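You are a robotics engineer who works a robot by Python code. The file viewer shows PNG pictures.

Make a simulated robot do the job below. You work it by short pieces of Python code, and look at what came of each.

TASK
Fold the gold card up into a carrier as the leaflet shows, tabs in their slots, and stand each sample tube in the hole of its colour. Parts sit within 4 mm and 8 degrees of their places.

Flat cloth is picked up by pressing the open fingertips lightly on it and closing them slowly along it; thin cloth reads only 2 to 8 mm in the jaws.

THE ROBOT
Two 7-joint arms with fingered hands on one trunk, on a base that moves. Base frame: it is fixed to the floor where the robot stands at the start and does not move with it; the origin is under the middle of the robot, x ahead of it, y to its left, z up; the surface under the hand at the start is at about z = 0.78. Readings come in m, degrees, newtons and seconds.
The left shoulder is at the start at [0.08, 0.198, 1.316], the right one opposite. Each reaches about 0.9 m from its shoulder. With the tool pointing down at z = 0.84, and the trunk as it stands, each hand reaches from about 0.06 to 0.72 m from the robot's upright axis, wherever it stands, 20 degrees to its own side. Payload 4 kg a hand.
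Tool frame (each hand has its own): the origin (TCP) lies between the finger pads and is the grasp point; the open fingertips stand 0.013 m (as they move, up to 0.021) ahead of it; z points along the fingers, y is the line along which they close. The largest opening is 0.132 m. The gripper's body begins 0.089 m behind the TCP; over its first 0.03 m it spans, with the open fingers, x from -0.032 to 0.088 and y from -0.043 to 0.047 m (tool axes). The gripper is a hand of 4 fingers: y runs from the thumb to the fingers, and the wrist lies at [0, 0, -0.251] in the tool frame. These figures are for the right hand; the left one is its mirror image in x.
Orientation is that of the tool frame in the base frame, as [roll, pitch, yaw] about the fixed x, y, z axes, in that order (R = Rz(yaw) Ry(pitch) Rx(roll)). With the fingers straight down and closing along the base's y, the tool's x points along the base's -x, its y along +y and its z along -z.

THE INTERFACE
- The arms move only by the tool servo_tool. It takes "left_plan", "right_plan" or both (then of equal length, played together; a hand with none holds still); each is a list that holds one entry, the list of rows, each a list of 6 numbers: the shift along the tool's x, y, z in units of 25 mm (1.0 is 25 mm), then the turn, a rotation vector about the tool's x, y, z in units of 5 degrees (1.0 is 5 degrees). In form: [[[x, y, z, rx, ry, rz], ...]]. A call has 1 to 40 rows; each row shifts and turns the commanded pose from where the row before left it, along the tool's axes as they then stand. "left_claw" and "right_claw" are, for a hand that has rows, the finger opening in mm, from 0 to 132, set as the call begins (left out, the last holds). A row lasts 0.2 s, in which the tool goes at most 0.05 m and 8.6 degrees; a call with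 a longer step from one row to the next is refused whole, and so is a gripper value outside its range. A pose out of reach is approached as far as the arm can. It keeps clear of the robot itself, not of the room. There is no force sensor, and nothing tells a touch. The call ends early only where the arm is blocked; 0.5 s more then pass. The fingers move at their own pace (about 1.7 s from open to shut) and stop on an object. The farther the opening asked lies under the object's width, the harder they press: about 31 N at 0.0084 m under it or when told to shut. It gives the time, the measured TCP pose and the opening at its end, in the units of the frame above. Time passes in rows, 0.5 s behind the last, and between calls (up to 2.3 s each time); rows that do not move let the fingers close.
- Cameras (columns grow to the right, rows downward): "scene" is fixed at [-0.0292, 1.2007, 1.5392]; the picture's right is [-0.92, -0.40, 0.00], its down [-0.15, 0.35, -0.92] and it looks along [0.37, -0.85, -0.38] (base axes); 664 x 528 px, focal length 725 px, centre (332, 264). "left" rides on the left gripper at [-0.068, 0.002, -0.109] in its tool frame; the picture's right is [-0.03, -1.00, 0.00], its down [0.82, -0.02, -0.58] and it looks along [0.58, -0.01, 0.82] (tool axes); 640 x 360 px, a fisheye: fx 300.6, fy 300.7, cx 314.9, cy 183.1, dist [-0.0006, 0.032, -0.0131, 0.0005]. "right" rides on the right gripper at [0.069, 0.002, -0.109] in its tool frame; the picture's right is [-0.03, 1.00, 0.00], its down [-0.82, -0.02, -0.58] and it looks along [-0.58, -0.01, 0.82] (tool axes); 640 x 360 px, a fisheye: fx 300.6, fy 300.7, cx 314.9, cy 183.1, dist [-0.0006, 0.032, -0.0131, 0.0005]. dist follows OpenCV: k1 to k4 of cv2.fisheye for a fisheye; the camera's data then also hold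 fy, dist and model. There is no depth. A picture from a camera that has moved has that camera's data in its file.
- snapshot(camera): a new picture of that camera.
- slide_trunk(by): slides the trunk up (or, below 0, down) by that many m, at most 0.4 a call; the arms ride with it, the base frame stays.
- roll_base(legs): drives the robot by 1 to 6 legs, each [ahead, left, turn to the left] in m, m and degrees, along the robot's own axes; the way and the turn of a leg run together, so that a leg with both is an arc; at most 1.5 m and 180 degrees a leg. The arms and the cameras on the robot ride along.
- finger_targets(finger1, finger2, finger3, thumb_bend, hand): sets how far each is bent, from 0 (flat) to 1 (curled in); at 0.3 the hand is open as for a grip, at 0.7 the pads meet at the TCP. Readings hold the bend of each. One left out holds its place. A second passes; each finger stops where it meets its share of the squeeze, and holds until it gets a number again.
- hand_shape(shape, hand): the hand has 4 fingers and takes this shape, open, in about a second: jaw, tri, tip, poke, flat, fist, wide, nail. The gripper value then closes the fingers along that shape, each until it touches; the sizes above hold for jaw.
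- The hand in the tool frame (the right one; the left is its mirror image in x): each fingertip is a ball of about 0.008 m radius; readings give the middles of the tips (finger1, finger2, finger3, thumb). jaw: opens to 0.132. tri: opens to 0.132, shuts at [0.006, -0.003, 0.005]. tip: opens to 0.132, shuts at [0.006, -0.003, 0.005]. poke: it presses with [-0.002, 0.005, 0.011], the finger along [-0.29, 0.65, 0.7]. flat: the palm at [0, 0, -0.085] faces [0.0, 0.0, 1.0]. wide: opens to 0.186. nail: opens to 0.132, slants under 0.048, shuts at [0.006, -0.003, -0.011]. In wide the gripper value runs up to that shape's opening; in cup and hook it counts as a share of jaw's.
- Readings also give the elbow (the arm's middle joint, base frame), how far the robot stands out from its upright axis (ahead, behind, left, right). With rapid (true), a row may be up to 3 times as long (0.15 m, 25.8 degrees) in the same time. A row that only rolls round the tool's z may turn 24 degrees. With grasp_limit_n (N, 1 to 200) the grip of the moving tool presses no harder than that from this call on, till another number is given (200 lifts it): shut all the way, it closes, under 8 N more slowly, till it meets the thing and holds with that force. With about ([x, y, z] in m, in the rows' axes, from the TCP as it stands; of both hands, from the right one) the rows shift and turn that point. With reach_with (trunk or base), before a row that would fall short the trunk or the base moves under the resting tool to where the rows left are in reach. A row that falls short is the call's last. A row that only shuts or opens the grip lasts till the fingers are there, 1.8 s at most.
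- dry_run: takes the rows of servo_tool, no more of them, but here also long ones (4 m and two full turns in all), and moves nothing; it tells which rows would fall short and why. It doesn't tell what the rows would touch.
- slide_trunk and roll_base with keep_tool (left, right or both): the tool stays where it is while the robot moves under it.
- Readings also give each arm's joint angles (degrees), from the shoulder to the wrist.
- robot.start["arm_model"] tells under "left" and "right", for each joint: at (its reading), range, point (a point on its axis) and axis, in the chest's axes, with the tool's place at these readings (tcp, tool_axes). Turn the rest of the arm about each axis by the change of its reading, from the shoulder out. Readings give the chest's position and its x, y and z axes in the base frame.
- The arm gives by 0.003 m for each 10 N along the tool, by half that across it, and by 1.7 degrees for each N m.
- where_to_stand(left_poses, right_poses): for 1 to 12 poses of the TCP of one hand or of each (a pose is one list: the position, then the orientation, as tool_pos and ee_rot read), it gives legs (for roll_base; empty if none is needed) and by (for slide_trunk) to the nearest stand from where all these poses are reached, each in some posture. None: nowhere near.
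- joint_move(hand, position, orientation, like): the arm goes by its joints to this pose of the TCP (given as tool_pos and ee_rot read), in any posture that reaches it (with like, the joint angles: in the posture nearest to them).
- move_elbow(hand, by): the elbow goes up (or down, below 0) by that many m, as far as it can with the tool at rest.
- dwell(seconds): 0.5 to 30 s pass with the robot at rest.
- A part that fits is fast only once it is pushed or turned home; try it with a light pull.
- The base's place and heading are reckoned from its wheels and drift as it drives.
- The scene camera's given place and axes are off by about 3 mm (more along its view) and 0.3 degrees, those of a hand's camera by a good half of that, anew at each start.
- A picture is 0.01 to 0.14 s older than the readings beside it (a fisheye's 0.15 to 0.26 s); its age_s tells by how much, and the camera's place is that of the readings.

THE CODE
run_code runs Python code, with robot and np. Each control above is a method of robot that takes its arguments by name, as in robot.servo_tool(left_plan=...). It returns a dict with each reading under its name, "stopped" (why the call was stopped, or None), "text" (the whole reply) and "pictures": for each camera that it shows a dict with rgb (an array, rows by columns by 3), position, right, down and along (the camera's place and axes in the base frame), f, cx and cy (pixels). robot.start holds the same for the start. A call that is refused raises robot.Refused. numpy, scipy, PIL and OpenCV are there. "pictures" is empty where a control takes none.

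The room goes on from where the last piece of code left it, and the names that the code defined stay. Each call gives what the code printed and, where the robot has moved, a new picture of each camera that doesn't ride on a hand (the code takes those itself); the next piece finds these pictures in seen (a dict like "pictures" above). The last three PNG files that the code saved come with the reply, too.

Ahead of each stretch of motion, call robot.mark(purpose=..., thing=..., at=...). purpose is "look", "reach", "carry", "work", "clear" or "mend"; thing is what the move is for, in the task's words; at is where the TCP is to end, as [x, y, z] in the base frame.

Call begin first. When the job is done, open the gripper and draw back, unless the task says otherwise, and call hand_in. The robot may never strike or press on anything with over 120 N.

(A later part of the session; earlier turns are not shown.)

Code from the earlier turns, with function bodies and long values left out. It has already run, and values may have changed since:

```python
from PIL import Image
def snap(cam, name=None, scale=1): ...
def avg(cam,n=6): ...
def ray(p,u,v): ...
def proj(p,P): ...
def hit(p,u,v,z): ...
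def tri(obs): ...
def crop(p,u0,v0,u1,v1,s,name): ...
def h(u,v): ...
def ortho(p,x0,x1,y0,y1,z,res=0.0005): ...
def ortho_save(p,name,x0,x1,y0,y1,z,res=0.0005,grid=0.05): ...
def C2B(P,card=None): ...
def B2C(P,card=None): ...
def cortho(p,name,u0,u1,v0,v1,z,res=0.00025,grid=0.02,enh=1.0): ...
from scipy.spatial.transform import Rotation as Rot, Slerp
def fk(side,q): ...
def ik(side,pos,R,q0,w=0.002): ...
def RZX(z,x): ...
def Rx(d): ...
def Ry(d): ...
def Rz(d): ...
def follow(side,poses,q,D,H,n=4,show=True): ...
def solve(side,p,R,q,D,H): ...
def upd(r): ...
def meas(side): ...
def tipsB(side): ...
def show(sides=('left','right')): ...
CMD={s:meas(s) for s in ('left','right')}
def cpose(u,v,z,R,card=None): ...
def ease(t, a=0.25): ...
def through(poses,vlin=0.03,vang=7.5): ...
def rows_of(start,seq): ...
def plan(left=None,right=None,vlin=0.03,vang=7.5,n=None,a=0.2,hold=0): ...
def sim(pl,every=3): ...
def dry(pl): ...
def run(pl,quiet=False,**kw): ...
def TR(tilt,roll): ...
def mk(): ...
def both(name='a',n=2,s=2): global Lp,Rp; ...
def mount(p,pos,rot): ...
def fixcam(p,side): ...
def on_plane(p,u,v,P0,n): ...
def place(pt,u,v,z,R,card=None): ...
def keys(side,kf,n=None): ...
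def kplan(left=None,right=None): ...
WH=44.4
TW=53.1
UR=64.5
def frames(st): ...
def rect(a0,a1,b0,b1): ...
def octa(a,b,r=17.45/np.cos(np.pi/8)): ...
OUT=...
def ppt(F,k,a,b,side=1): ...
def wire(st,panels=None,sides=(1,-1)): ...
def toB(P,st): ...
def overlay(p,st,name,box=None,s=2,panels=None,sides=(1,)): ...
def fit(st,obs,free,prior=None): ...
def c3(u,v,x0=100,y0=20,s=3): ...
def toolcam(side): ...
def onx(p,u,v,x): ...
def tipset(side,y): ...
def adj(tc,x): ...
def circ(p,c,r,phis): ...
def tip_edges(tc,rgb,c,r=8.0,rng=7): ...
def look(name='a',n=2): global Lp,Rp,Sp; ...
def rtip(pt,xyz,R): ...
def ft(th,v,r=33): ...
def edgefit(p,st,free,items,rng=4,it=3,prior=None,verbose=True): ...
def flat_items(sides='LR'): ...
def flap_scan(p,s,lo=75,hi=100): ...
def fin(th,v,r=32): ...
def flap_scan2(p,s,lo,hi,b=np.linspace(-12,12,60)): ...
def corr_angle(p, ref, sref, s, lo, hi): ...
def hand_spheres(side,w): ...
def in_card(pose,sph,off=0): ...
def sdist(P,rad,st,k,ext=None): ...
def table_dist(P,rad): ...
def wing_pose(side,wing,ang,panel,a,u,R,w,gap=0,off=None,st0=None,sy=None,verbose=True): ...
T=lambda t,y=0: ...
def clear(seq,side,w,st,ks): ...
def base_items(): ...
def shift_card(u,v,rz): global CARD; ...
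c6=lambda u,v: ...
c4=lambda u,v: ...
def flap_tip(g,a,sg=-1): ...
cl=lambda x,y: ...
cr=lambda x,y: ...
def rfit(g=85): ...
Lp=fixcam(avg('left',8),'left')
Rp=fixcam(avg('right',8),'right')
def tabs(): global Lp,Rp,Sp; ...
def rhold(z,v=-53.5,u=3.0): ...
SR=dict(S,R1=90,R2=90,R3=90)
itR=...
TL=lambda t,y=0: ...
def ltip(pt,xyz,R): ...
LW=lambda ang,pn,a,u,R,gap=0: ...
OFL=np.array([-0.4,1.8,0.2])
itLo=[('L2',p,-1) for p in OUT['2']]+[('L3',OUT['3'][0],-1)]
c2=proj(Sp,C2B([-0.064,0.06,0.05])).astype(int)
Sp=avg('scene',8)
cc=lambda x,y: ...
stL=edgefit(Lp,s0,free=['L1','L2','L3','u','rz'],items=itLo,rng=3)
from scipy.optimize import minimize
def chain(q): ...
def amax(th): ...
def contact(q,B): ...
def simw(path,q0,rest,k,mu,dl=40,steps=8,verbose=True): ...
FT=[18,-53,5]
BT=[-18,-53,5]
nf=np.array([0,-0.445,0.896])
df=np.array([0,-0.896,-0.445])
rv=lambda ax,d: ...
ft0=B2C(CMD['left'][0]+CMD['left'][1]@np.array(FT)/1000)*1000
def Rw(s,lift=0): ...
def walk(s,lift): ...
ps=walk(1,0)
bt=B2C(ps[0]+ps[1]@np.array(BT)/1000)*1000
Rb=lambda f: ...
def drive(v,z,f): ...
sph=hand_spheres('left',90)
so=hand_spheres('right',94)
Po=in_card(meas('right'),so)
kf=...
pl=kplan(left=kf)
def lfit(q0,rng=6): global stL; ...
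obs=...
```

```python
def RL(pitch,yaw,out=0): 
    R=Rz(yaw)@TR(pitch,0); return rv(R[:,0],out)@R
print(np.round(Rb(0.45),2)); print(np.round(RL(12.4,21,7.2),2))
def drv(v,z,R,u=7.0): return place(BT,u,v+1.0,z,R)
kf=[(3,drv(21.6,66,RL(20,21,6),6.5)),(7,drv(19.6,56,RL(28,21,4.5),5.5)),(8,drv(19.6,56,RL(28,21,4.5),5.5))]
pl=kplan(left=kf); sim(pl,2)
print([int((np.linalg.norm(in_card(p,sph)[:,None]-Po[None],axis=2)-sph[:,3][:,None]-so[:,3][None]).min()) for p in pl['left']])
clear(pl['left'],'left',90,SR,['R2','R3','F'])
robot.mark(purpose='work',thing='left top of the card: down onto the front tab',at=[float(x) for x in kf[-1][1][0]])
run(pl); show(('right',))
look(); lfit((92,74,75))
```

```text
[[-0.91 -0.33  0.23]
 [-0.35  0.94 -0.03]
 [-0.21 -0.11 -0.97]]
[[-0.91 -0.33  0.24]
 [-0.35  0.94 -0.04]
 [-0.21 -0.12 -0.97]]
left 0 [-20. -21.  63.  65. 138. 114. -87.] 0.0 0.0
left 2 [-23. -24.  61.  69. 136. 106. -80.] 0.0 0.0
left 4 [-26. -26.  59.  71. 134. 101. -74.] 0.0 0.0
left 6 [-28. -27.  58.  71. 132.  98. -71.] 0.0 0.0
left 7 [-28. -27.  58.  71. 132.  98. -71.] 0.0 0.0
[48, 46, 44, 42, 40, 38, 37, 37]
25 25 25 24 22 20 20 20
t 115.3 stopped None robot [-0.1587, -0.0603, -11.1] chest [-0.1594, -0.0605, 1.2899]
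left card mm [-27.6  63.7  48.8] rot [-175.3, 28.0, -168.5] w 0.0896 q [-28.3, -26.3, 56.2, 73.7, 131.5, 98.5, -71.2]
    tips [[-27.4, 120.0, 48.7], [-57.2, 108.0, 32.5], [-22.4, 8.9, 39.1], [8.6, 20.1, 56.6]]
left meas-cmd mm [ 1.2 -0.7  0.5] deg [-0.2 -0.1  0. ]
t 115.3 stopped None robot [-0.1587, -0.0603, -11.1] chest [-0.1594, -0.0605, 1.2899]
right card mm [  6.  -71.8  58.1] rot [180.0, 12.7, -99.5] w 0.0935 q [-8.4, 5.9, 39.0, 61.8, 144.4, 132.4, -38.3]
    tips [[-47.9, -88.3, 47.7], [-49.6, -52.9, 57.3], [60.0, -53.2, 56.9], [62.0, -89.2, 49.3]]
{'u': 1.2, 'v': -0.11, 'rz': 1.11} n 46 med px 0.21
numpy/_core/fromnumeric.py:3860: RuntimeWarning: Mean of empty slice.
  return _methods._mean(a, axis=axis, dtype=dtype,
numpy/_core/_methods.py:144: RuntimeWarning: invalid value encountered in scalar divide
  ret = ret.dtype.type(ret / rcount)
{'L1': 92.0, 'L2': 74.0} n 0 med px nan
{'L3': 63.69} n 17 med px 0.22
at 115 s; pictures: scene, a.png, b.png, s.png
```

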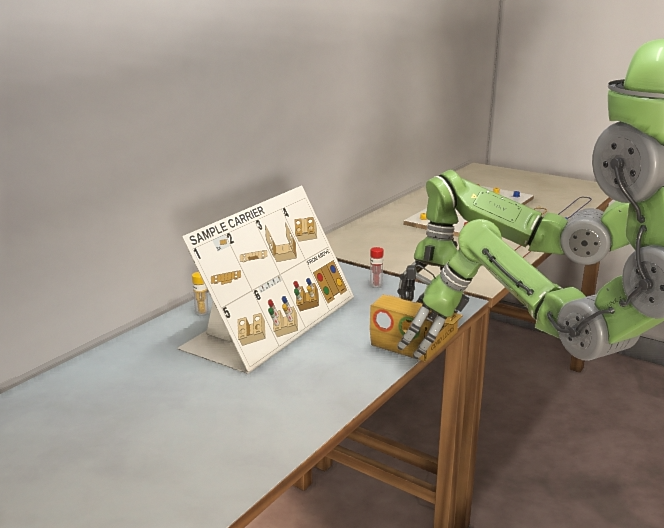

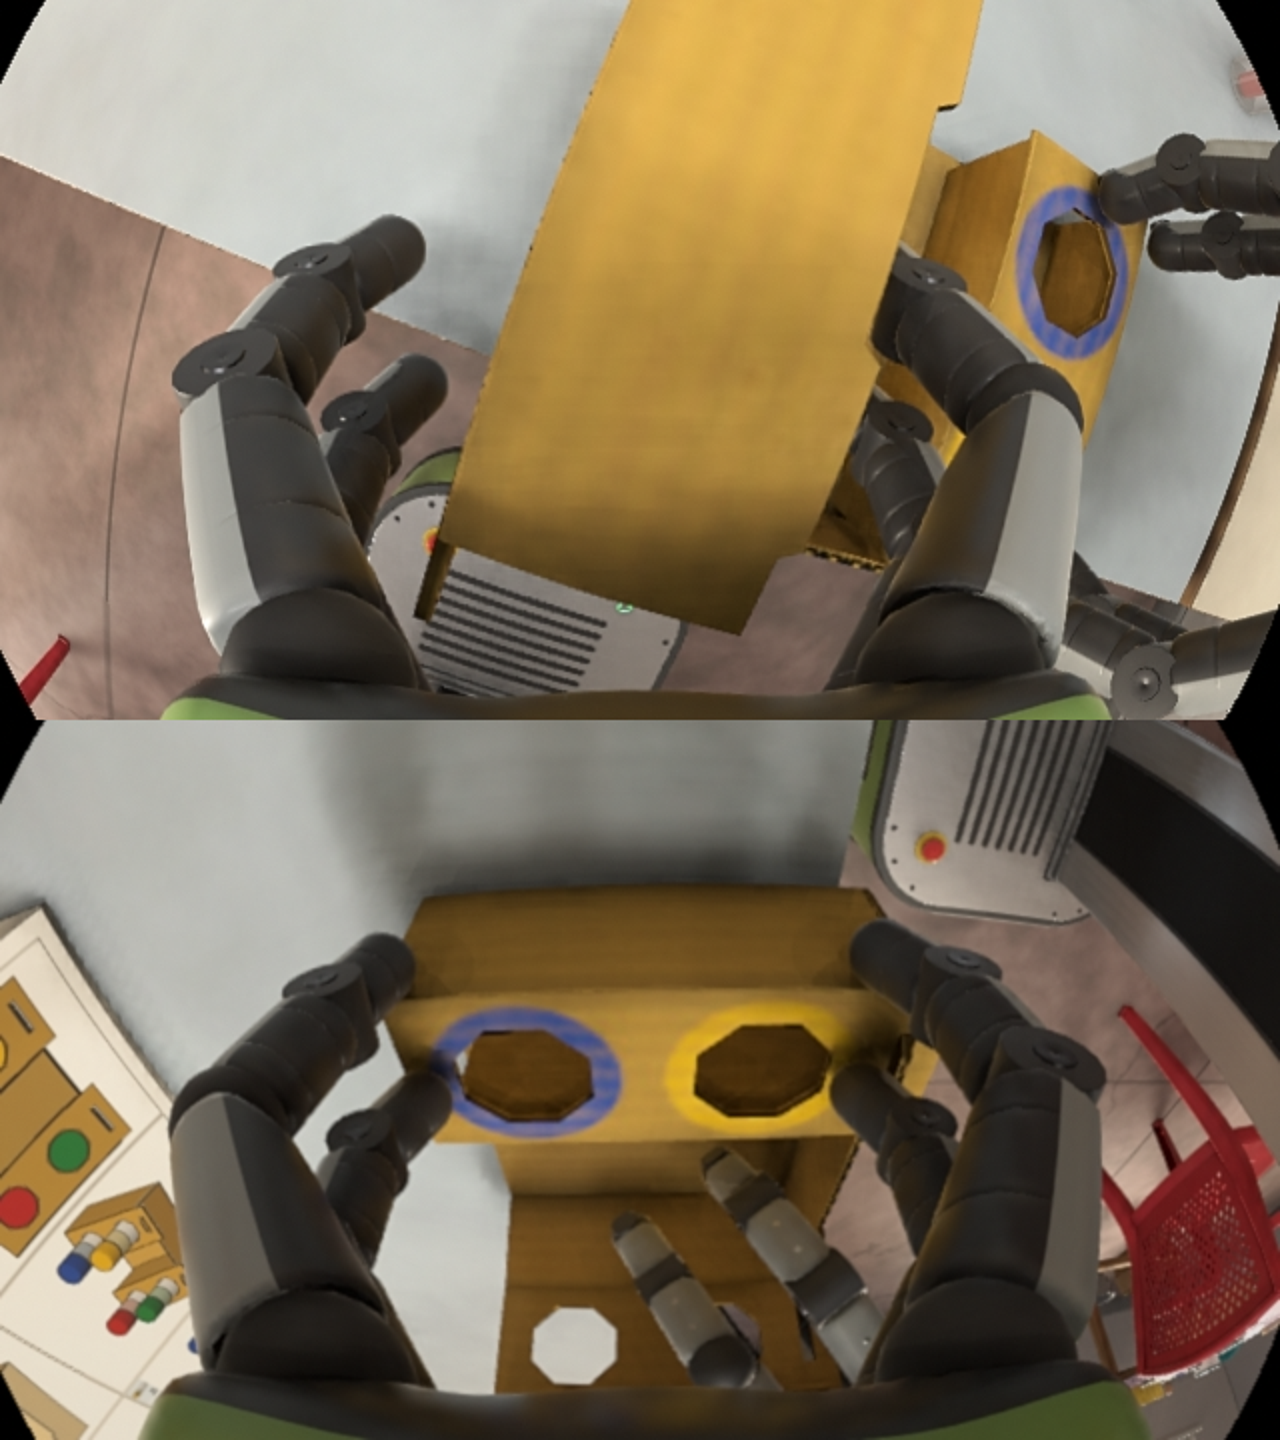

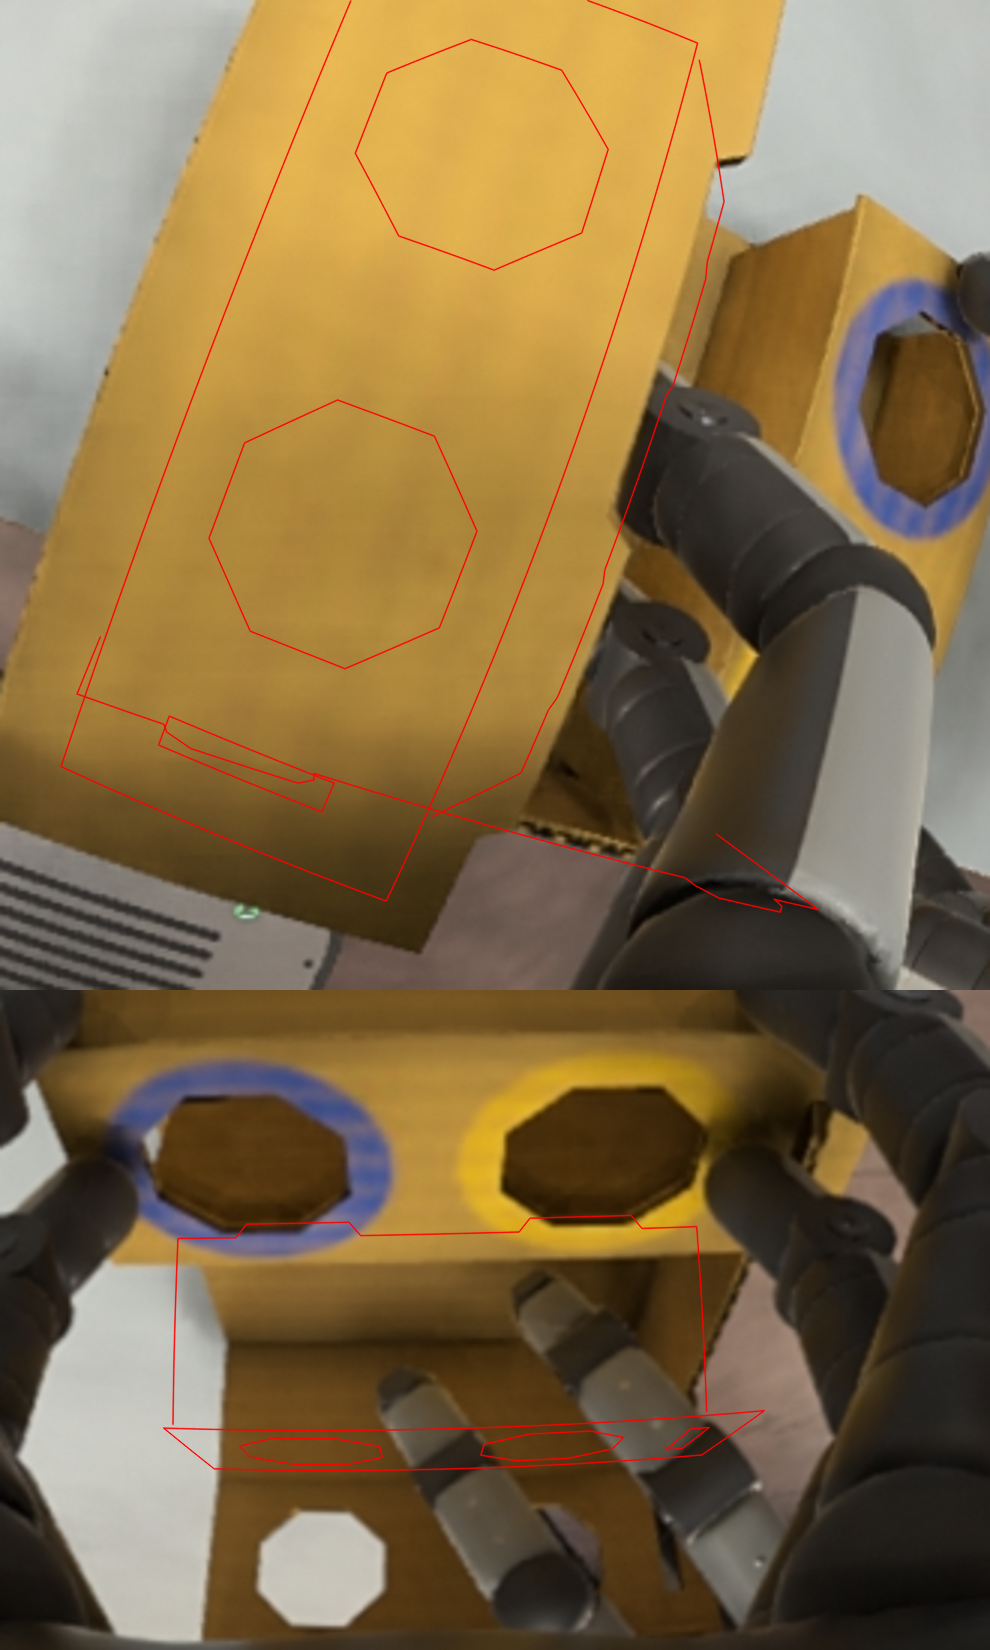

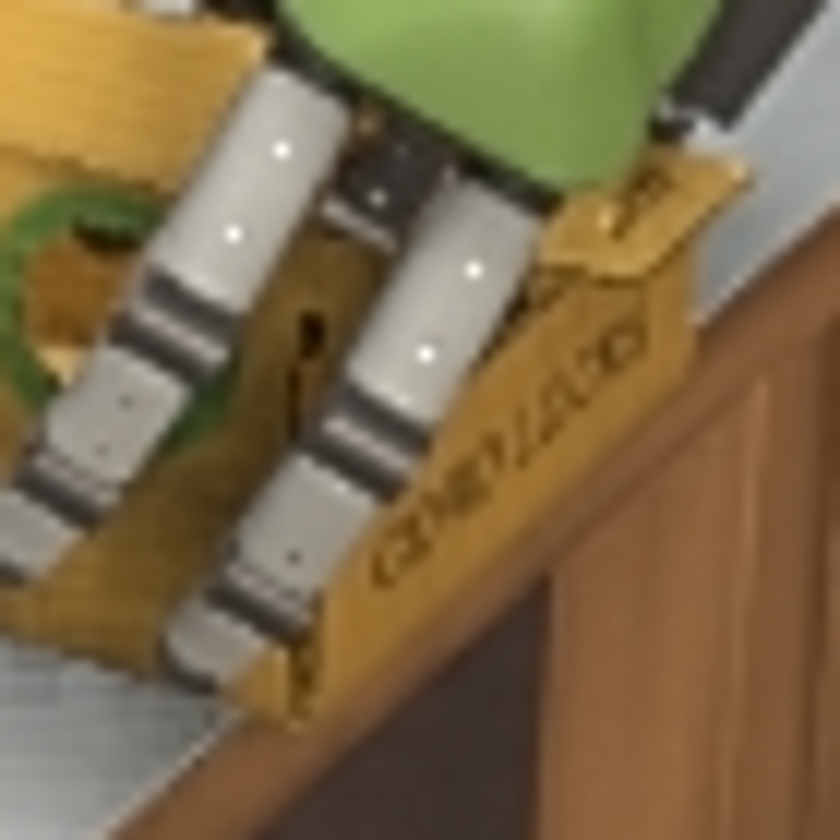

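```python
Rp=fixcam(avg('right',6),'right'); Lp=fixcam(avg('left',6),'left')
obs=[(Lp,'L3',43,-58.5,-1,*h(740,634)),(Lp,'L3',0,-61,-1,*h(441,540)),(Lp,'L2',TW,-75.8,-1,*h(416,613)),(Lp,'L3',43,17.5,-1,*h(937,110)),(Lp,'L3',46,20,-1,*h(961,103)),
 (Rp,'L2',0,64.5,1,*h(506,1286-720)),(Rp,'L2',9.45,40.03,1,*h(563,1308-720)),(Rp,'L2',9.45,25.57,1,*h(593,1308-720)),(Rp,'L2',44.35,40.03,1,*h(557,1384-720)),(Rp,'L2',44.35,25.57,1,*h(592,1384-720))]
s0=fit(dict(SR,u=1.2,v=0.5,L1=76,L2=10,L3=60),obs,['L1','L2','L3'])
s1=edgefit(Rp,dict(s0,u=1.8,v=-1),free=['L1','L2','u'],items=[('L2',OUT['2'][2],1),('L2',[(0,64.5),(TW,64.5)],1),('L1',[(0,UR),(WH,UR)],1),('L2',[(0,20),(0,64)],1)],rng=3)
a=overlay(Lp,s0,None,(180,0,560,340),3,panels=['L2','L3','F'],sides=(-1,))
b=overlay(Rp,s1,None,(150,180,530,340),3,panels=['L1','L2','L3','F'],sides=(1,))
Image.fromarray(np.vstack([a,b])).save('b.png')
F_=frames(s0); print({k:np.round(F_[k][0],1) for k in ('L2','L3')}, np.round(F_['L3'][0]+46*F_['L3'][1],1))
P=in_card(meas('left'),sph,OFL)
for k in ('L1','L2','L3'):
    d=sdist(P,sph[:,3],s0,k); print(k,np.round(d.min(),1),d.argmin(),[np.round(d[i:i+18].min(),1) for i in (0,18,36,54)],np.round(d[72:].min(),1))
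```

```text
{'L1': 80.99, 'L2': 10.0, 'L3': 77.88} rms px 1.07
{'L1': 73.9, 'L2': 17.35, 'u': 2.78} n 45 med px 0.48
{'L2': array([ 0. , 84.1, 45.4]), 'L3': array([ 0. , 83.1, 98.4])} [  0.   38.  107.3]
L1 12.1 4 [np.float64(12.1), np.float64(65.2), np.float64(24.0), np.float64(56.5)] 75.7
L2 4.6 15 [np.float64(4.6), np.float64(59.6), np.float64(14.2), np.float64(55.4)] 23.2
L3 13.2 68 [np.float64(19.0), np.float64(17.8), np.float64(14.5), np.float64(13.2)] 21.2
at 115 s; pictures: b.png
```

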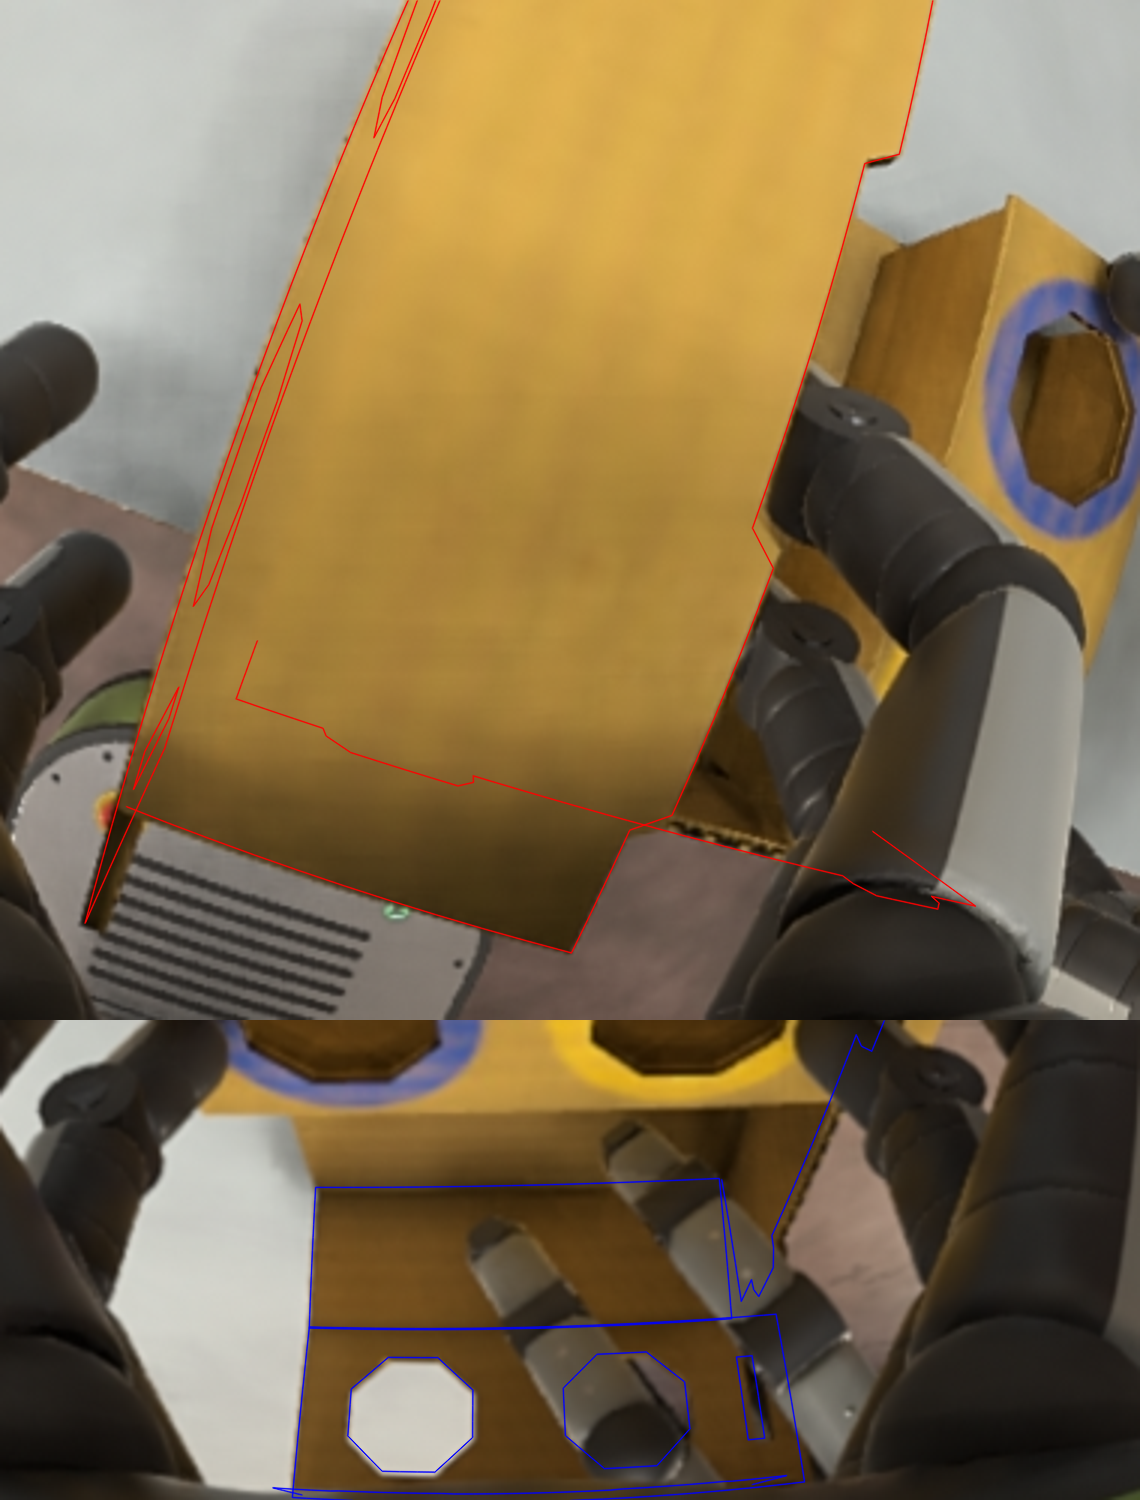

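```python
print([ (j['range']) for j in robot.start['arm_model']['left']['joints']] if 'joints' in robot.start['arm_model']['left'] else robot.start['arm_model']['left'])
RB=9.8
def cont2(q,B):
    """ball against the outside of top+flap: gap, rolling coordinate, place"""
    c2,c3_,th,ps=chain(q); r=B-c3_
    dt=np.array([np.cos(th),np.sin(th)]); nt=np.array([np.sin(th),-np.cos(th)]); d=np.array([np.cos(ps),np.sin(ps)]); n=np.array([np.sin(ps),-np.cos(ps)])
    at,af=r@dt,r@d
    if at<=0 and (af<0 or r@nt>r@n): return r@nt-RB, at+8.6*th, at
    if af>=0: return r@n-RB, af+8.6*ps, af
    an=(np.arctan2(r[1],r[0])+np.pi/2)%(2*np.pi); return np.linalg.norm(r)-RB, 8.6*an, 0.0
def sim2(paths,q0,rest,k,mu,muc,dl=(30,38,40),steps=6,kc=3.0,verbose=True):
    q=np.array(q0,float); rest=np.array(rest,float); k=np.array(k); dl=np.array(dl); paths=np.array(paths,float); nb=len(paths)
    s0=[cont2(q,p[0])[1] for p in paths]; out=[]; Mc=0
    for i in range(paths.shape[1]-1):
        for t in np.arange(1,steps+1)/steps:
            Bs=paths[:,i]+(paths[:,i+1]-paths[:,i])*t; Nn=np.array([max(-cont2(q,B)[0],0)*kc for B in Bs])
            for it_ in range(6):
                def E(x):
                    e=np.abs(x-rest); En=(k*np.where(e<dl,e*e/2,dl*(e-dl/2))).sum()*np.pi/180
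                    for j,B in enumerate(Bs):
                        g,s,a=cont2(x,B); ds=abs(s-s0[j]); lim=mu*Nn[j]/kc; En+=kc/2*min(g,0)**2+(kc/2*ds*ds if ds<lim else kc*lim*(ds-lim/2))
                    th=x[0]+x[1]; En+=8*max(x[0]-amax(th),0)**2+8*max(th-180,0)**2+2e-4*((x-q)**2).sum()
                    En+=muc*np.tan(np.radians(min(q[1],50)))*Mc*np.sqrt((x[0]-q[0])**2+0.002)
                    if q[0]+q[1]>168 and q[0]>87.5: En+=8*max(88.5-x[0],0)**2
                    return En
                x=minimize(E,q,method='BFGS').x; Nn=0.5*Nn+0.5*np.array([max(-cont2(x,B)[0],0)*kc for B in Bs]); Mc=0.5*Mc+0.5*16*max(x[0]-amax(x[0]+x[1]),0)
            q=x; info=''
            for j,B in enumerate(Bs):
                g,s,a=cont2(q,B); lim=mu*Nn[j]/kc; Tt=kc*np.clip(s-s0[j],-lim,lim); s0[j]=s-Tt/kc; info+=' | %s at %.0f N %.1f T %.1f'%(np.round(B).tolist(),a,Nn[j],Tt) if g<0 else ' | %s gap %.1f at %.0f'%(np.round(B).tolist(),g,a)
            rest=np.clip(rest,q-dl,q+dl)
        out.append('q %s th %.0f cam %.0fN%s'%(np.round(q).tolist(),q[0]+q[1],Mc*57.3/44.4,info))
    if verbose: print('\n'.join(out),' rest',np.round(rest))
def vb(al,th,d2,d3,pa,pb):
    """commanded centres of the top ball and flap ball; pa, pb: how far each is pressed in"""
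    c2,c3_,t,_=chain((al,th-al,0)); dt=np.array([np.cos(t),np.sin(t)]); nt=np.array([np.sin(t),-np.cos(t)])
    return c3_-d2*dt+(RB-pa)*nt, c3_+(RB-pb)*dt-d3*nt
KF=[(78,91,4,-6,0,-12),(92,108,7,-2,0.5,-7),(101,122,11,3,1,-2),(101,132,12,6,2,3),(99,142,12,7,3,5),(96,153,12,7,3.5,5),(93,165,12,8,3.5,3.5),(91,176,11,10,3.5,0.5)]
A,B=zip(*[vb(*k) for k in KF]); print(np.round(np.linalg.norm(np.array(A)-np.array(B),axis=1)))
for k,mu,muc in (((3,14,4),0.35,0.5),((3,9,4),0.35,0.5),((3,14,4),0.6,0.8)):
    print(k,mu,muc); sim2([A,B],(78,13,78),(76,13,78),k,mu,muc)
print('top ball only')
for k,mu,muc in (((3,14,4),0.35,0.4),((3,14,4),0.35,0.7)): sim2([A],(78,13,78),(76,13,78),k,mu,muc)
```

```text
{'at': [-33.26, -30.6, 92.26, 55.5, 109.04, 160.4, -127.7], 'range': [[-107.0, 107.0], [-66.0, 124.0], [-26.0, 95.0], [2.0, 147.0], [-164.0, 164.0], [-164.0, 164.0], [-172.0, 172.0]], 'point': [[0.0781, 0.1986, 0.1002], [0.0782, 0.1985, 0.0001], [0.0069, 0.2452, -0.1446], [0.1449, 0.1548, -0.1923], [0.2313, 0.0981, -0.1796], [0.3855, -0.003, -0.0846], [0.3856, -0.0031, -0.1546]], 'axis': [[-0.0014, 0.0007, 1.0], [-0.5484, -0.8362, -0.0001], [-0.5484, -0.8362, -0.0001], [-0.5484, -0.8362, -0.0001], [-0.7434, 0.4875, -0.4579], [-0.5304, 0.6856, 0.4987], [-0.0018, 0.0008, 1.0]], 'slides': [False, False, False, False, False, False, False], 'tcp': [0.386, -0.0032, -0.336], 'tool_axes': [[-1.0, 0.0, -0.0018], [0.0, 1.0, -0.0008], [0.0018, -0.0008, -1.0]]}
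[26. 25. 26. 23. 22. 21. 23. 26.]
(3, 14, 4) 0.35 0.5
q [93.0, 15.0, 78.0] th 108 cam 0N | [70.0, 93.0] at -7 N 0.7 T 0.2 | [56.0, 113.0] gap 6.9 at 1
q [104.0, 16.0, 78.0] th 120 cam 0N | [54.0, 85.0] at -11 N 1.2 T -0.4 | [32.0, 99.0] gap 0.3 at 5
q [104.0, 30.0, 86.0] th 133 cam 1N | [47.0, 81.0] gap 0.8 at -13 | [24.0, 86.0] at 3 N 12.4 T 3.0
q [101.0, 41.0, 93.0] th 142 cam 6N | [42.0, 76.0] at -13 N 4.5 T 1.3 | [20.0, 75.0] at 5 N 17.3 T 6.0
q [100.0, 46.0, 111.0] th 146 cam 20N | [39.0, 70.0] at -14 N 19.0 T 0.5 | [18.0, 66.0] at 11 N 13.9 T 4.9
q [99.0, 55.0, 114.0] th 153 cam 42N | [37.0, 63.0] at -15 N 28.5 T -0.2 | [15.0, 53.0] at 16 N 8.9 T -0.5
q [96.0, 73.0, 103.0] th 168 cam 49N | [35.0, 55.0] at -14 N 24.5 T 8.6 | [13.0, 40.0] at 16 N 6.3 T 1.0  rest [76. 35. 78.]
(3, 9, 4) 0.35 0.5
q [92.0, 16.0, 78.0] th 108 cam 0N | [70.0, 93.0] at -7 N 0.7 T 0.2 | [56.0, 113.0] gap 7.0 at 1
q [103.0, 18.0, 78.0] th 121 cam 0N | [54.0, 85.0] at -11 N 1.2 T -0.4 | [32.0, 99.0] gap 0.6 at 5
q [101.0, 34.0, 84.0] th 136 cam 0N | [47.0, 81.0] gap 0.8 at -13 | [24.0, 86.0] at 3 N 9.6 T 2.1
q [98.0, 50.0, 81.0] th 148 cam 1N | [42.0, 76.0] gap 1.0 at -13 | [20.0, 75.0] at 2 N 13.4 T 4.3
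q [94.0, 64.0, 84.0] th 158 cam 0N | [39.0, 70.0] at -12 N 1.1 T 0.4 | [18.0, 66.0] at 3 N 11.2 T 3.9
q [93.0, 76.0, 87.0] th 169 cam 0N | [37.0, 63.0] at -12 N 2.6 T 0.9 | [15.0, 53.0] at 4 N 9.5 T 3.3
q [92.0, 85.0, 88.0] th 178 cam 10N | [35.0, 55.0] at -12 N 6.8 T 2.4 | [13.0, 40.0] at 8 N 4.8 T 1.7  rest [76. 47. 78.]
(3, 14, 4) 0.6 0.8
q [93.0, 15.0, 78.0] th 108 cam 0N | [70.0, 93.0] at -7 N 0.7 T 0.4 | [56.0, 113.0] gap 6.9 at 1
q [104.0, 16.0, 78.0] th 120 cam 0N | [54.0, 85.0] at -11 N 1.2 T -0.7 | [32.0, 99.0] gap 0.3 at 5
q [104.0, 30.0, 86.0] th 133 cam 2N | [47.0, 81.0] gap 0.8 at -13 | [24.0, 86.0] at 3 N 12.4 T 3.0
q [101.0, 42.0, 85.0] th 144 cam 18N | [42.0, 76.0] at -13 N 1.8 T 1.1 | [20.0, 75.0] at 4 N 19.0 T 11.0
q [101.0, 46.0, 109.0] th 146 cam 30N | [39.0, 70.0] at -14 N 18.1 T -0.3 | [18.0, 66.0] at 11 N 15.5 T 9.3
q [100.0, 49.0, 117.0] th 149 cam 52N | [37.0, 63.0] at -16 N 34.4 T -5.4 | [15.0, 53.0] at 19 N 8.5 T 5.1
q [100.0, 59.0, 114.0] th 159 cam 98N | [35.0, 55.0] at -17 N 38.9 T -3.6 | [13.0, 40.0] at 24 N 6.3 T 3.8  rest [76. 21. 78.]
top ball only
q [93.0, 15.0, 78.0] th 108 cam 0N | [70.0, 93.0] at -7 N 0.7 T 0.2
q [104.0, 16.0, 78.0] th 120 cam 0N | [54.0, 85.0] at -11 N 1.2 T -0.4
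q [104.0, 25.0, 78.0] th 130 cam 7N | [47.0, 81.0] at -13 N 4.9 T 0.1
q [104.0, 32.0, 78.0] th 136 cam 17N | [42.0, 76.0] at -14 N 13.1 T 0.3
q [103.0, 39.0, 78.0] th 142 cam 34N | [39.0, 70.0] at -15 N 23.1 T -1.1
q [102.0, 45.0, 78.0] th 146 cam 50N | [37.0, 63.0] at -17 N 37.9 T -5.3
q [97.0, 69.0, 78.0] th 165 cam 59N | [35.0, 55.0] at -15 N 29.9 T 10.3  rest [76. 31. 78.]
q [93.0, 15.0, 78.0] th 108 cam 0N | [70.0, 93.0] at -7 N 0.7 T 0.2
q [104.0, 16.0, 78.0] th 120 cam 0N | [54.0, 85.0] at -11 N 1.2 T -0.4
q [104.0, 25.0, 78.0] th 130 cam 8N | [47.0, 81.0] at -13 N 4.9 T 0.1
q [104.0, 32.0, 78.0] th 136 cam 17N | [42.0, 76.0] at -14 N 13.2 T 0.2
q [104.0, 36.0, 78.0] th 140 cam 42N | [39.0, 70.0] at -15 N 25.0 T -3.2
q [103.0, 40.0, 78.0] th 143 cam 59N | [37.0, 63.0] at -18 N 40.5 T -9.9
q [103.0, 44.0, 78.0] th 147 cam 85N | [35.0, 55.0] at -20 N 56.1 T -14.2  rest [76. 13. 78.]
at 115 s; pictures: none, as the robot has not moved
```

```python
from scipy.optimize import fsolve
def seat(q,D):
    """centre of the rear ball A when both balls (front ball at A-D) rest on the fold"""
    c2,c3_,th,ps=chain(q); nt=np.array([np.sin(th),-np.cos(th)]); dt=np.array([np.cos(th),np.sin(th)])
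    ds=np.arange(-2,30,0.05); g=np.array([cont2(q,c3_-d*dt+RB*nt-np.array(D))[0] for d in ds])
    i=np.where(g<=0)[0]; d=ds[i[0]] if len(i) else np.nan
    A=c3_-d*dt+RB*nt; r=A-np.array(D)-c3_
    return A,d,np.degrees(np.arctan2(-r[0],r[1])),cont2(q,A-np.array(D))[2]
def sim3(A,D,q0,rest,k,mu,muc,dl=(30,38,40),steps=6,kc=10.0,ka=(4.5,3.2),verbose=True):
    q=np.array(q0,float); rest=np.array(rest,float); k=np.array(k); dl=np.array(dl); A=np.array(A,float); D=np.array(D,float); ka=np.array(ka)
    s0=[cont2(q,p)[1] for p in (A[0],A[0]-D[0])]; out=[]; Mc=0; g_=np.zeros(2); Nn=np.zeros(2)
    for i in range(len(A)-1):
        for t in np.arange(1,steps+1)/steps:
            a_=A[i]+(A[i+1]-A[i])*t; d_=D[i]+(D[i+1]-D[i])*t; Bs=np.array([a_,a_-d_]); x=np.r_[q,g_]
            for it_ in range(7):
                def E(y):
                    x=y[:3]; e=np.abs(x-rest); En=(k*np.where(e<dl,e*e/2,dl*(e-dl/2))).sum()*np.pi/180+(ka/2*y[3:]**2).sum()
                    for j,B in enumerate(Bs+y[3:]):
                        g,s,a=cont2(x,B); ds=abs(s-s0[j]); lim=mu*Nn[j]/kc; En+=kc/2*min(g,0)**2+(kc/2*ds*ds if ds<lim else kc*lim*(ds-lim/2))
                    th=x[0]+x[1]; En+=8*max(x[0]-amax(th),0)**2+8*max(th-180,0)**2+2e-4*((x-q)**2).sum()
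                    En+=muc*np.tan(np.radians(min(q[1],50)))*Mc*np.sqrt((x[0]-q[0])**2+0.002)
                    if q[0]+q[1]>168 and q[0]>86: En+=8*max(88.5-x[0],0)**2
                    return En
                x=minimize(E,x,method='BFGS').x; Nn=0.4*Nn+0.6*np.array([max(-cont2(x[:3],B)[0],0)*kc for B in Bs+x[3:]]); Mc=0.5*Mc+0.5*16*max(x[0]-amax(x[0]+x[1]),0)
            q=x[:3]; g_=x[3:]; info=''
            for j,B in enumerate(Bs+g_):
                g,s,a=cont2(q,B); lim=mu*Nn[j]/kc; Tt=kc*np.clip(s-s0[j],-lim,lim); s0[j]=s-Tt/kc; info+=' | at %.0f N %.1f T %.1f'%(a,Nn[j],Tt) if g<0 else ' | gap %.1f at %.0f'%(g,a)
            rest=np.clip(rest,q-dl,q+dl)
        out.append('A %s q %s th %.0f cam %.0fN give %s%s'%(np.round(a_).tolist(),np.round(q).tolist(),q[0]+q[1],Mc*57.3/44.4,np.round(g_,1).tolist(),info))
    if verbose: print('\n'.join(out),' rest',np.round(rest))
KF=[(78,91,(17,-13),(0,1.5)),(86,106,(17,-12.5),(0,-2)),(91,122,(17,-10),(1,-4.5)),(92,137,(17,-6.5),(1.5,-6)),(91.5,150,(17,-3),(1.5,-5)),(91,162,(17,0),(1.5,-4))]
A=[];D=[]
for al,th,d,pre in KF:
    a,d2,psi,d3=seat((al,th-al,79),d); print(al,th,np.round(a,1),'d2 %.1f psi %.0f d3 %.1f'%(d2,psi,d3)); A.append(a+np.array(pre)); D.append(d)
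for k,mu,muc in (((3,14,4),0.3,0.6),((3,8,4),0.3,0.6),((3,18,3.5),0.3,0.6),((3,14,4),0.8,0.8)):
    print(k,mu,muc); sim3(A,D,(78,13,78),(76,13,78),k,mu,muc)
```

```text
78 91 [95.2 96.2] d2 2.0 psi 33 d3 9.0
86 106 [76.7 93.6] d2 6.2 psi 32 d3 5.1
91 122 [60.6 89.6] d2 7.7 psi 28 d3 1.2
92 137 [48.9 84.1] d2 7.6 psi 29 d3 0.0
91.5 150 [41.1 77.3] d2 7.3 psi 37 d3 0.0
91 162 [36.  69.3] d2 7.5 psi 44 d3 0.0
(3, 14, 4) 0.3 0.6
A [77.0, 92.0] q [87.0, 17.0, 83.0] th 105 cam 0N give [-0.1, 1.7] | at -7 N 1.8 T -0.5 | at 5 N 4.6 T -1.4
A [62.0, 85.0] q [94.0, 25.0, 85.0] th 118 cam 0N give [-0.7, 4.3] | at -8 N 6.7 T 1.6 | at 2 N 14.8 T -4.5
A [50.0, 78.0] q [96.0, 36.0, 81.0] th 133 cam 0N give [-1.8, 6.1] | at -9 N 8.0 T 2.4 | at 0 N 22.0 T -4.4
A [43.0, 72.0] q [98.0, 48.0, 78.0] th 145 cam 0N give [-2.7, 6.3] | at -9 N 3.4 T 1.0 | at 0 N 23.5 T -0.8
A [37.0, 65.0] q [95.0, 65.0, 78.0] th 160 cam 4N give [-2.3, 4.8] | gap 0.1 at -9 | at 0 N 18.6 T 1.6  rest [76. 27. 78.]
(3, 8, 4) 0.3 0.6
A [77.0, 92.0] q [86.0, 20.0, 82.0] th 106 cam 0N give [-0.1, 1.4] | at -7 N 1.6 T -0.5 | at 5 N 3.8 T -1.1
A [62.0, 85.0] q [90.0, 32.0, 81.0] th 122 cam 0N give [-0.6, 3.2] | at -9 N 5.0 T 1.5 | at 1 N 11.2 T -3.3
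A [50.0, 78.0] q [91.0, 47.0, 78.0] th 138 cam 0N give [-1.2, 4.0] | at -9 N 5.4 T 1.6 | at 0 N 13.6 T -4.1
A [43.0, 72.0] q [92.0, 60.0, 78.0] th 152 cam 0N give [-1.4, 3.1] | at -9 N 0.3 T 0.1 | at 0 N 11.5 T -0.4
A [37.0, 65.0] q [93.0, 71.0, 78.0] th 164 cam 0N give [-1.4, 2.4] | gap 0.9 at -10 | at 0 N 9.7 T -1.4  rest [76. 33. 78.]
(3, 18, 3.5) 0.3 0.6
A [77.0, 92.0] q [88.0, 16.0, 84.0] th 104 cam 0N give [-0.1, 1.7] | at -7 N 1.9 T -0.6 | at 5 N 4.8 T -1.4
A [62.0, 85.0] q [95.0, 22.0, 87.0] th 117 cam 0N give [-0.8, 4.6] | at -8 N 7.2 T 1.2 | at 2 N 15.7 T -4.5
A [50.0, 78.0] q [99.0, 31.0, 84.0] th 130 cam 0N give [-2.1, 7.0] | at -9 N 8.0 T 2.4 | at 1 N 25.2 T -3.7
A [43.0, 72.0] q [101.0, 42.0, 78.0] th 142 cam 0N give [-3.3, 7.6] | at -8 N 3.7 T 1.1 | at 0 N 28.4 T 0.7
A [37.0, 65.0] q [98.0, 57.0, 78.0] th 154 cam 22N give [-2.5, 8.1] | at -8 N 5.8 T 1.7 | at 0 N 25.6 T 5.4  rest [76. 19. 78.]
(3, 14, 4) 0.8 0.8
A [77.0, 92.0] q [87.0, 17.0, 82.0] th 105 cam 0N give [-0.1, 2.0] | at -6 N 3.4 T -2.7 | at 5 N 3.2 T -2.5
A [62.0, 85.0] q [94.0, 24.0, 85.0] th 118 cam 0N give [-0.7, 4.6] | at -8 N 10.1 T -1.3 | at 2 N 12.5 T -7.2
A [50.0, 78.0] q [97.0, 34.0, 84.0] th 132 cam 0N give [-1.7, 6.1] | at -9 N 11.0 T 8.8 | at 0 N 27.9 T -7.0
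A [43.0, 72.0] q [98.0, 46.0, 78.0] th 144 cam 0N give [-2.7, 6.5] | at -9 N 7.0 T 5.6 | at 0 N 27.4 T -2.9
A [37.0, 65.0] q [96.0, 63.0, 78.0] th 159 cam 5N give [-2.5, 5.2] | at -9 N 2.8 T 2.2 | at 0 N 20.6 T -0.2  rest [76. 25. 78.]
at 115 s; pictures: none, as the robot has not moved
```

```python
def RD_(D):
    p=np.degrees(np.arcsin(D[1]/36)); y=np.degrees(np.arcsin(D[0]/36/np.cos(np.radians(p)))); return RL(p,y)
VO=1.0   # the card's left offset in the left arm's readings
def gr(A,D,u=5.0): return place(BT,u,A[0]+VO,A[1],RD_(D))
kf=[(3,drv(25,98,RL(24,21,3),5.5)),(5,drv(29,128,RL(13,23,1),5)),(8,drv(68,130,RL(-5,27),5)),(11,drv(98,115,RL(-18,30),5)),(13,gr((97,103),(17,-13))),(14,gr((97,103),(17,-13)))]
pl=kplan(left=kf); sim(pl,2); dry(pl)
for stx in (dict(SR,L1=81,L2=10,L3=78),dict(SR,L1=74,L2=17,L3=78)):
    print(' '.join('%.0f'%min(sdist(in_card(p,sph,OFL),sph[:,3],stx,k).min() for k in ('L1','L2','L3','F','R2')) for p in pl['left']))
print([int((np.linalg.norm(in_card(p,sph)[:,None]-Po[None],axis=2)-sph[:,3][:,None]-so[:,3][None]).min()) for p in pl['left']])
```

```text
left 0 [-28. -26.  57.  74. 131. 101. -73.] 0.0 0.0
left 2 [-27. -25.  63.  72. 127. 112. -82.] 0.0 0.0
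left 4 [-23. -19.  71.  62. 122. 133. -95.] 0.0 0.0
left 6 [ -15.  -12.   75.   50.  121.  147. -107.] 0.0 0.0
left 8 [  -8.   -5.   76.   37.  120.  156. -117.] 0.0 0.0
left 10 [  -3.    1.   73.   28.  120.  161. -123.] 0.0 0.0
left 12 [  -2.    5.   69.   27.  122.  161. -123.] 0.0 0.0
left 13 [  -2.    5.   69.   27.  122.  161. -123.] 0.0 0.0
14 rows; every row is in reach
left fingertips at the last pose, as now bent (base frame): [[0.345, 0.029, 0.883], [0.314, 0.017, 0.896], [0.351, -0.082, 0.896], [0.383, -0.07, 0.882]]
7 12 7 6 13 13 13 17 17 14 11 6 3 3
4 8 12 11 17 15 15 18 17 13 9 3 -1 -1
[39, 44, 50, 55, 56, 62, 76, 90, 103, 116, 123, 124, 124, 124]
at 115 s; pictures: scene
```

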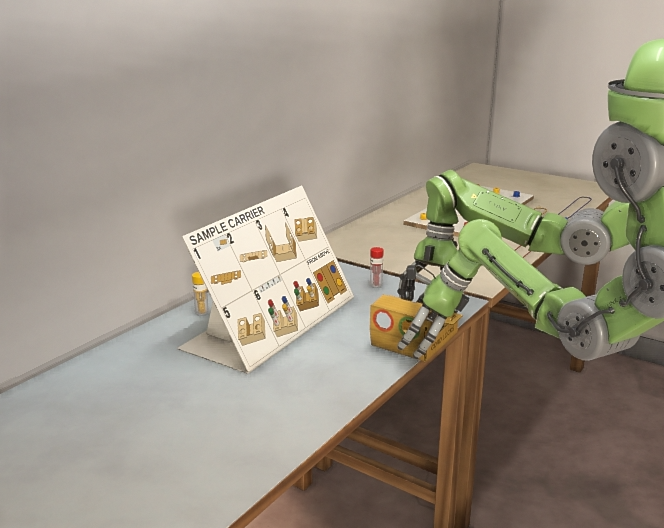

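```python
def RD_(D,out=0):
    p=np.degrees(np.arcsin(D[1]/36)); y=np.degrees(np.arcsin(D[0]/36/np.cos(np.radians(p)))); return RL(p,y,out)
def gr(A,D,out=0,u=5.0): return place(BT,u,A[0]+VO,A[1],RD_(D,out))
kf=[(3,drv(25,98,RL(24,21,3),5.5)),(5,drv(29,128,RL(14,23,2),5)),(8,drv(68,130,RL(-4,27,8),5)),(11,drv(99,116,RL(-17,30,14),5)),(13,gr((101,107),(17,-13),16)),(14,gr((101,107),(17,-13),16))]
pl=kplan(left=kf); sim(pl,4)
mn=99
for stx in (dict(SR,L1=81,L2=10,L3=78),dict(SR,L1=74,L2=17,L3=78)):
    d=[min(sdist(in_card(p,sph,OFL),sph[:,3],stx,k).min() for k in ('L1','L2','L3','F','R2')) for p in pl['left']]; print(np.round(d)); mn=min(mn,min(d))
if mn>2:
    robot.mark(purpose='mend',thing='left top of the card: take its upper crease between two fingertips',at=[float(x) for x in kf[-1][1][0]])
    run(pl); look()
    Rp=fixcam(avg('right',6),'right')
    s1=edgefit(Rp,dict(SR,u=2.5,v=-1,L1=75,L2=15,L3=78),free=['L1','L2','u'],items=[('L2',p,1) for p in OUT['2'][1:]]+[('L2',[(0,64.5),(TW,64.5)],1),('L1',[(0,UR),(WH,UR)],1),('L2',[(0,-62),(0,-75.8),(TW,-75.8)],1)],rng=4)
    s2=edgefit(Lp,dict(s1,u=0.8,v=1.5),free=['L1','L2','u'],items=itLo[:4],rng=6)
    a=overlay(Lp,s2,None,(200,0,580,340),3,panels=['L1','L2','L3','F'],sides=(-1,))
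    b=overlay(Rp,s1,None,(150,180,530,340),3,panels=['L1','L2','L3','F'],sides=(1,))
    Image.fromarray(np.vstack([a,b])).save('b.png')
```

```text
left 0 [-28. -26.  57.  74. 131. 101. -73.] 0.0 0.0
left 4 [-22. -20.  71.  64. 124. 131. -94.] 0.0 0.0
left 8 [  -3.  -12.   71.   53.  134.  148. -111.] 0.0 0.0
left 12 [   5.   -6.   64.   46.  143.  152. -114.] 0.0 0.0
left 13 [   5.   -6.   64.   46.  143.  152. -114.] 0.0 0.0
[ 7. 12.  7.  7. 13. 12. 11. 17. 18. 15. 13. 10.  9.  9.]
[ 4.  8. 12. 12. 17. 14. 14. 17. 18. 14. 11.  7.  5.  5.]
t 118.2 stopped None robot [-0.1588, -0.0604, -11.1] chest [-0.159, -0.0602, 1.2899]
left card mm [-37.4 138.6 105. ] rot [-164.2, -21.2, -159.2] w 0.0897 q [5.1, -7.6, 68.9, 41.9, 145.4, 148.2, -112.5]
    tips [[-54.1, 186.2, 80.2], [-82.6, 169.1, 94.1], [-22.5, 86.7, 119.5], [7.9, 103.7, 106.1]]
left meas-cmd mm [1.6 1.7 0.6] deg [ 0.1  0.1 -0.1]
{'L1': 79.34, 'L2': 8.95, 'u': 1.58} n 96 med px 0.46
{'L1': 75.95, 'L2': 16.51, 'u': 0.84} n 64 med px 0.23
at 118 s; pictures: scene, a.png, b.png
```

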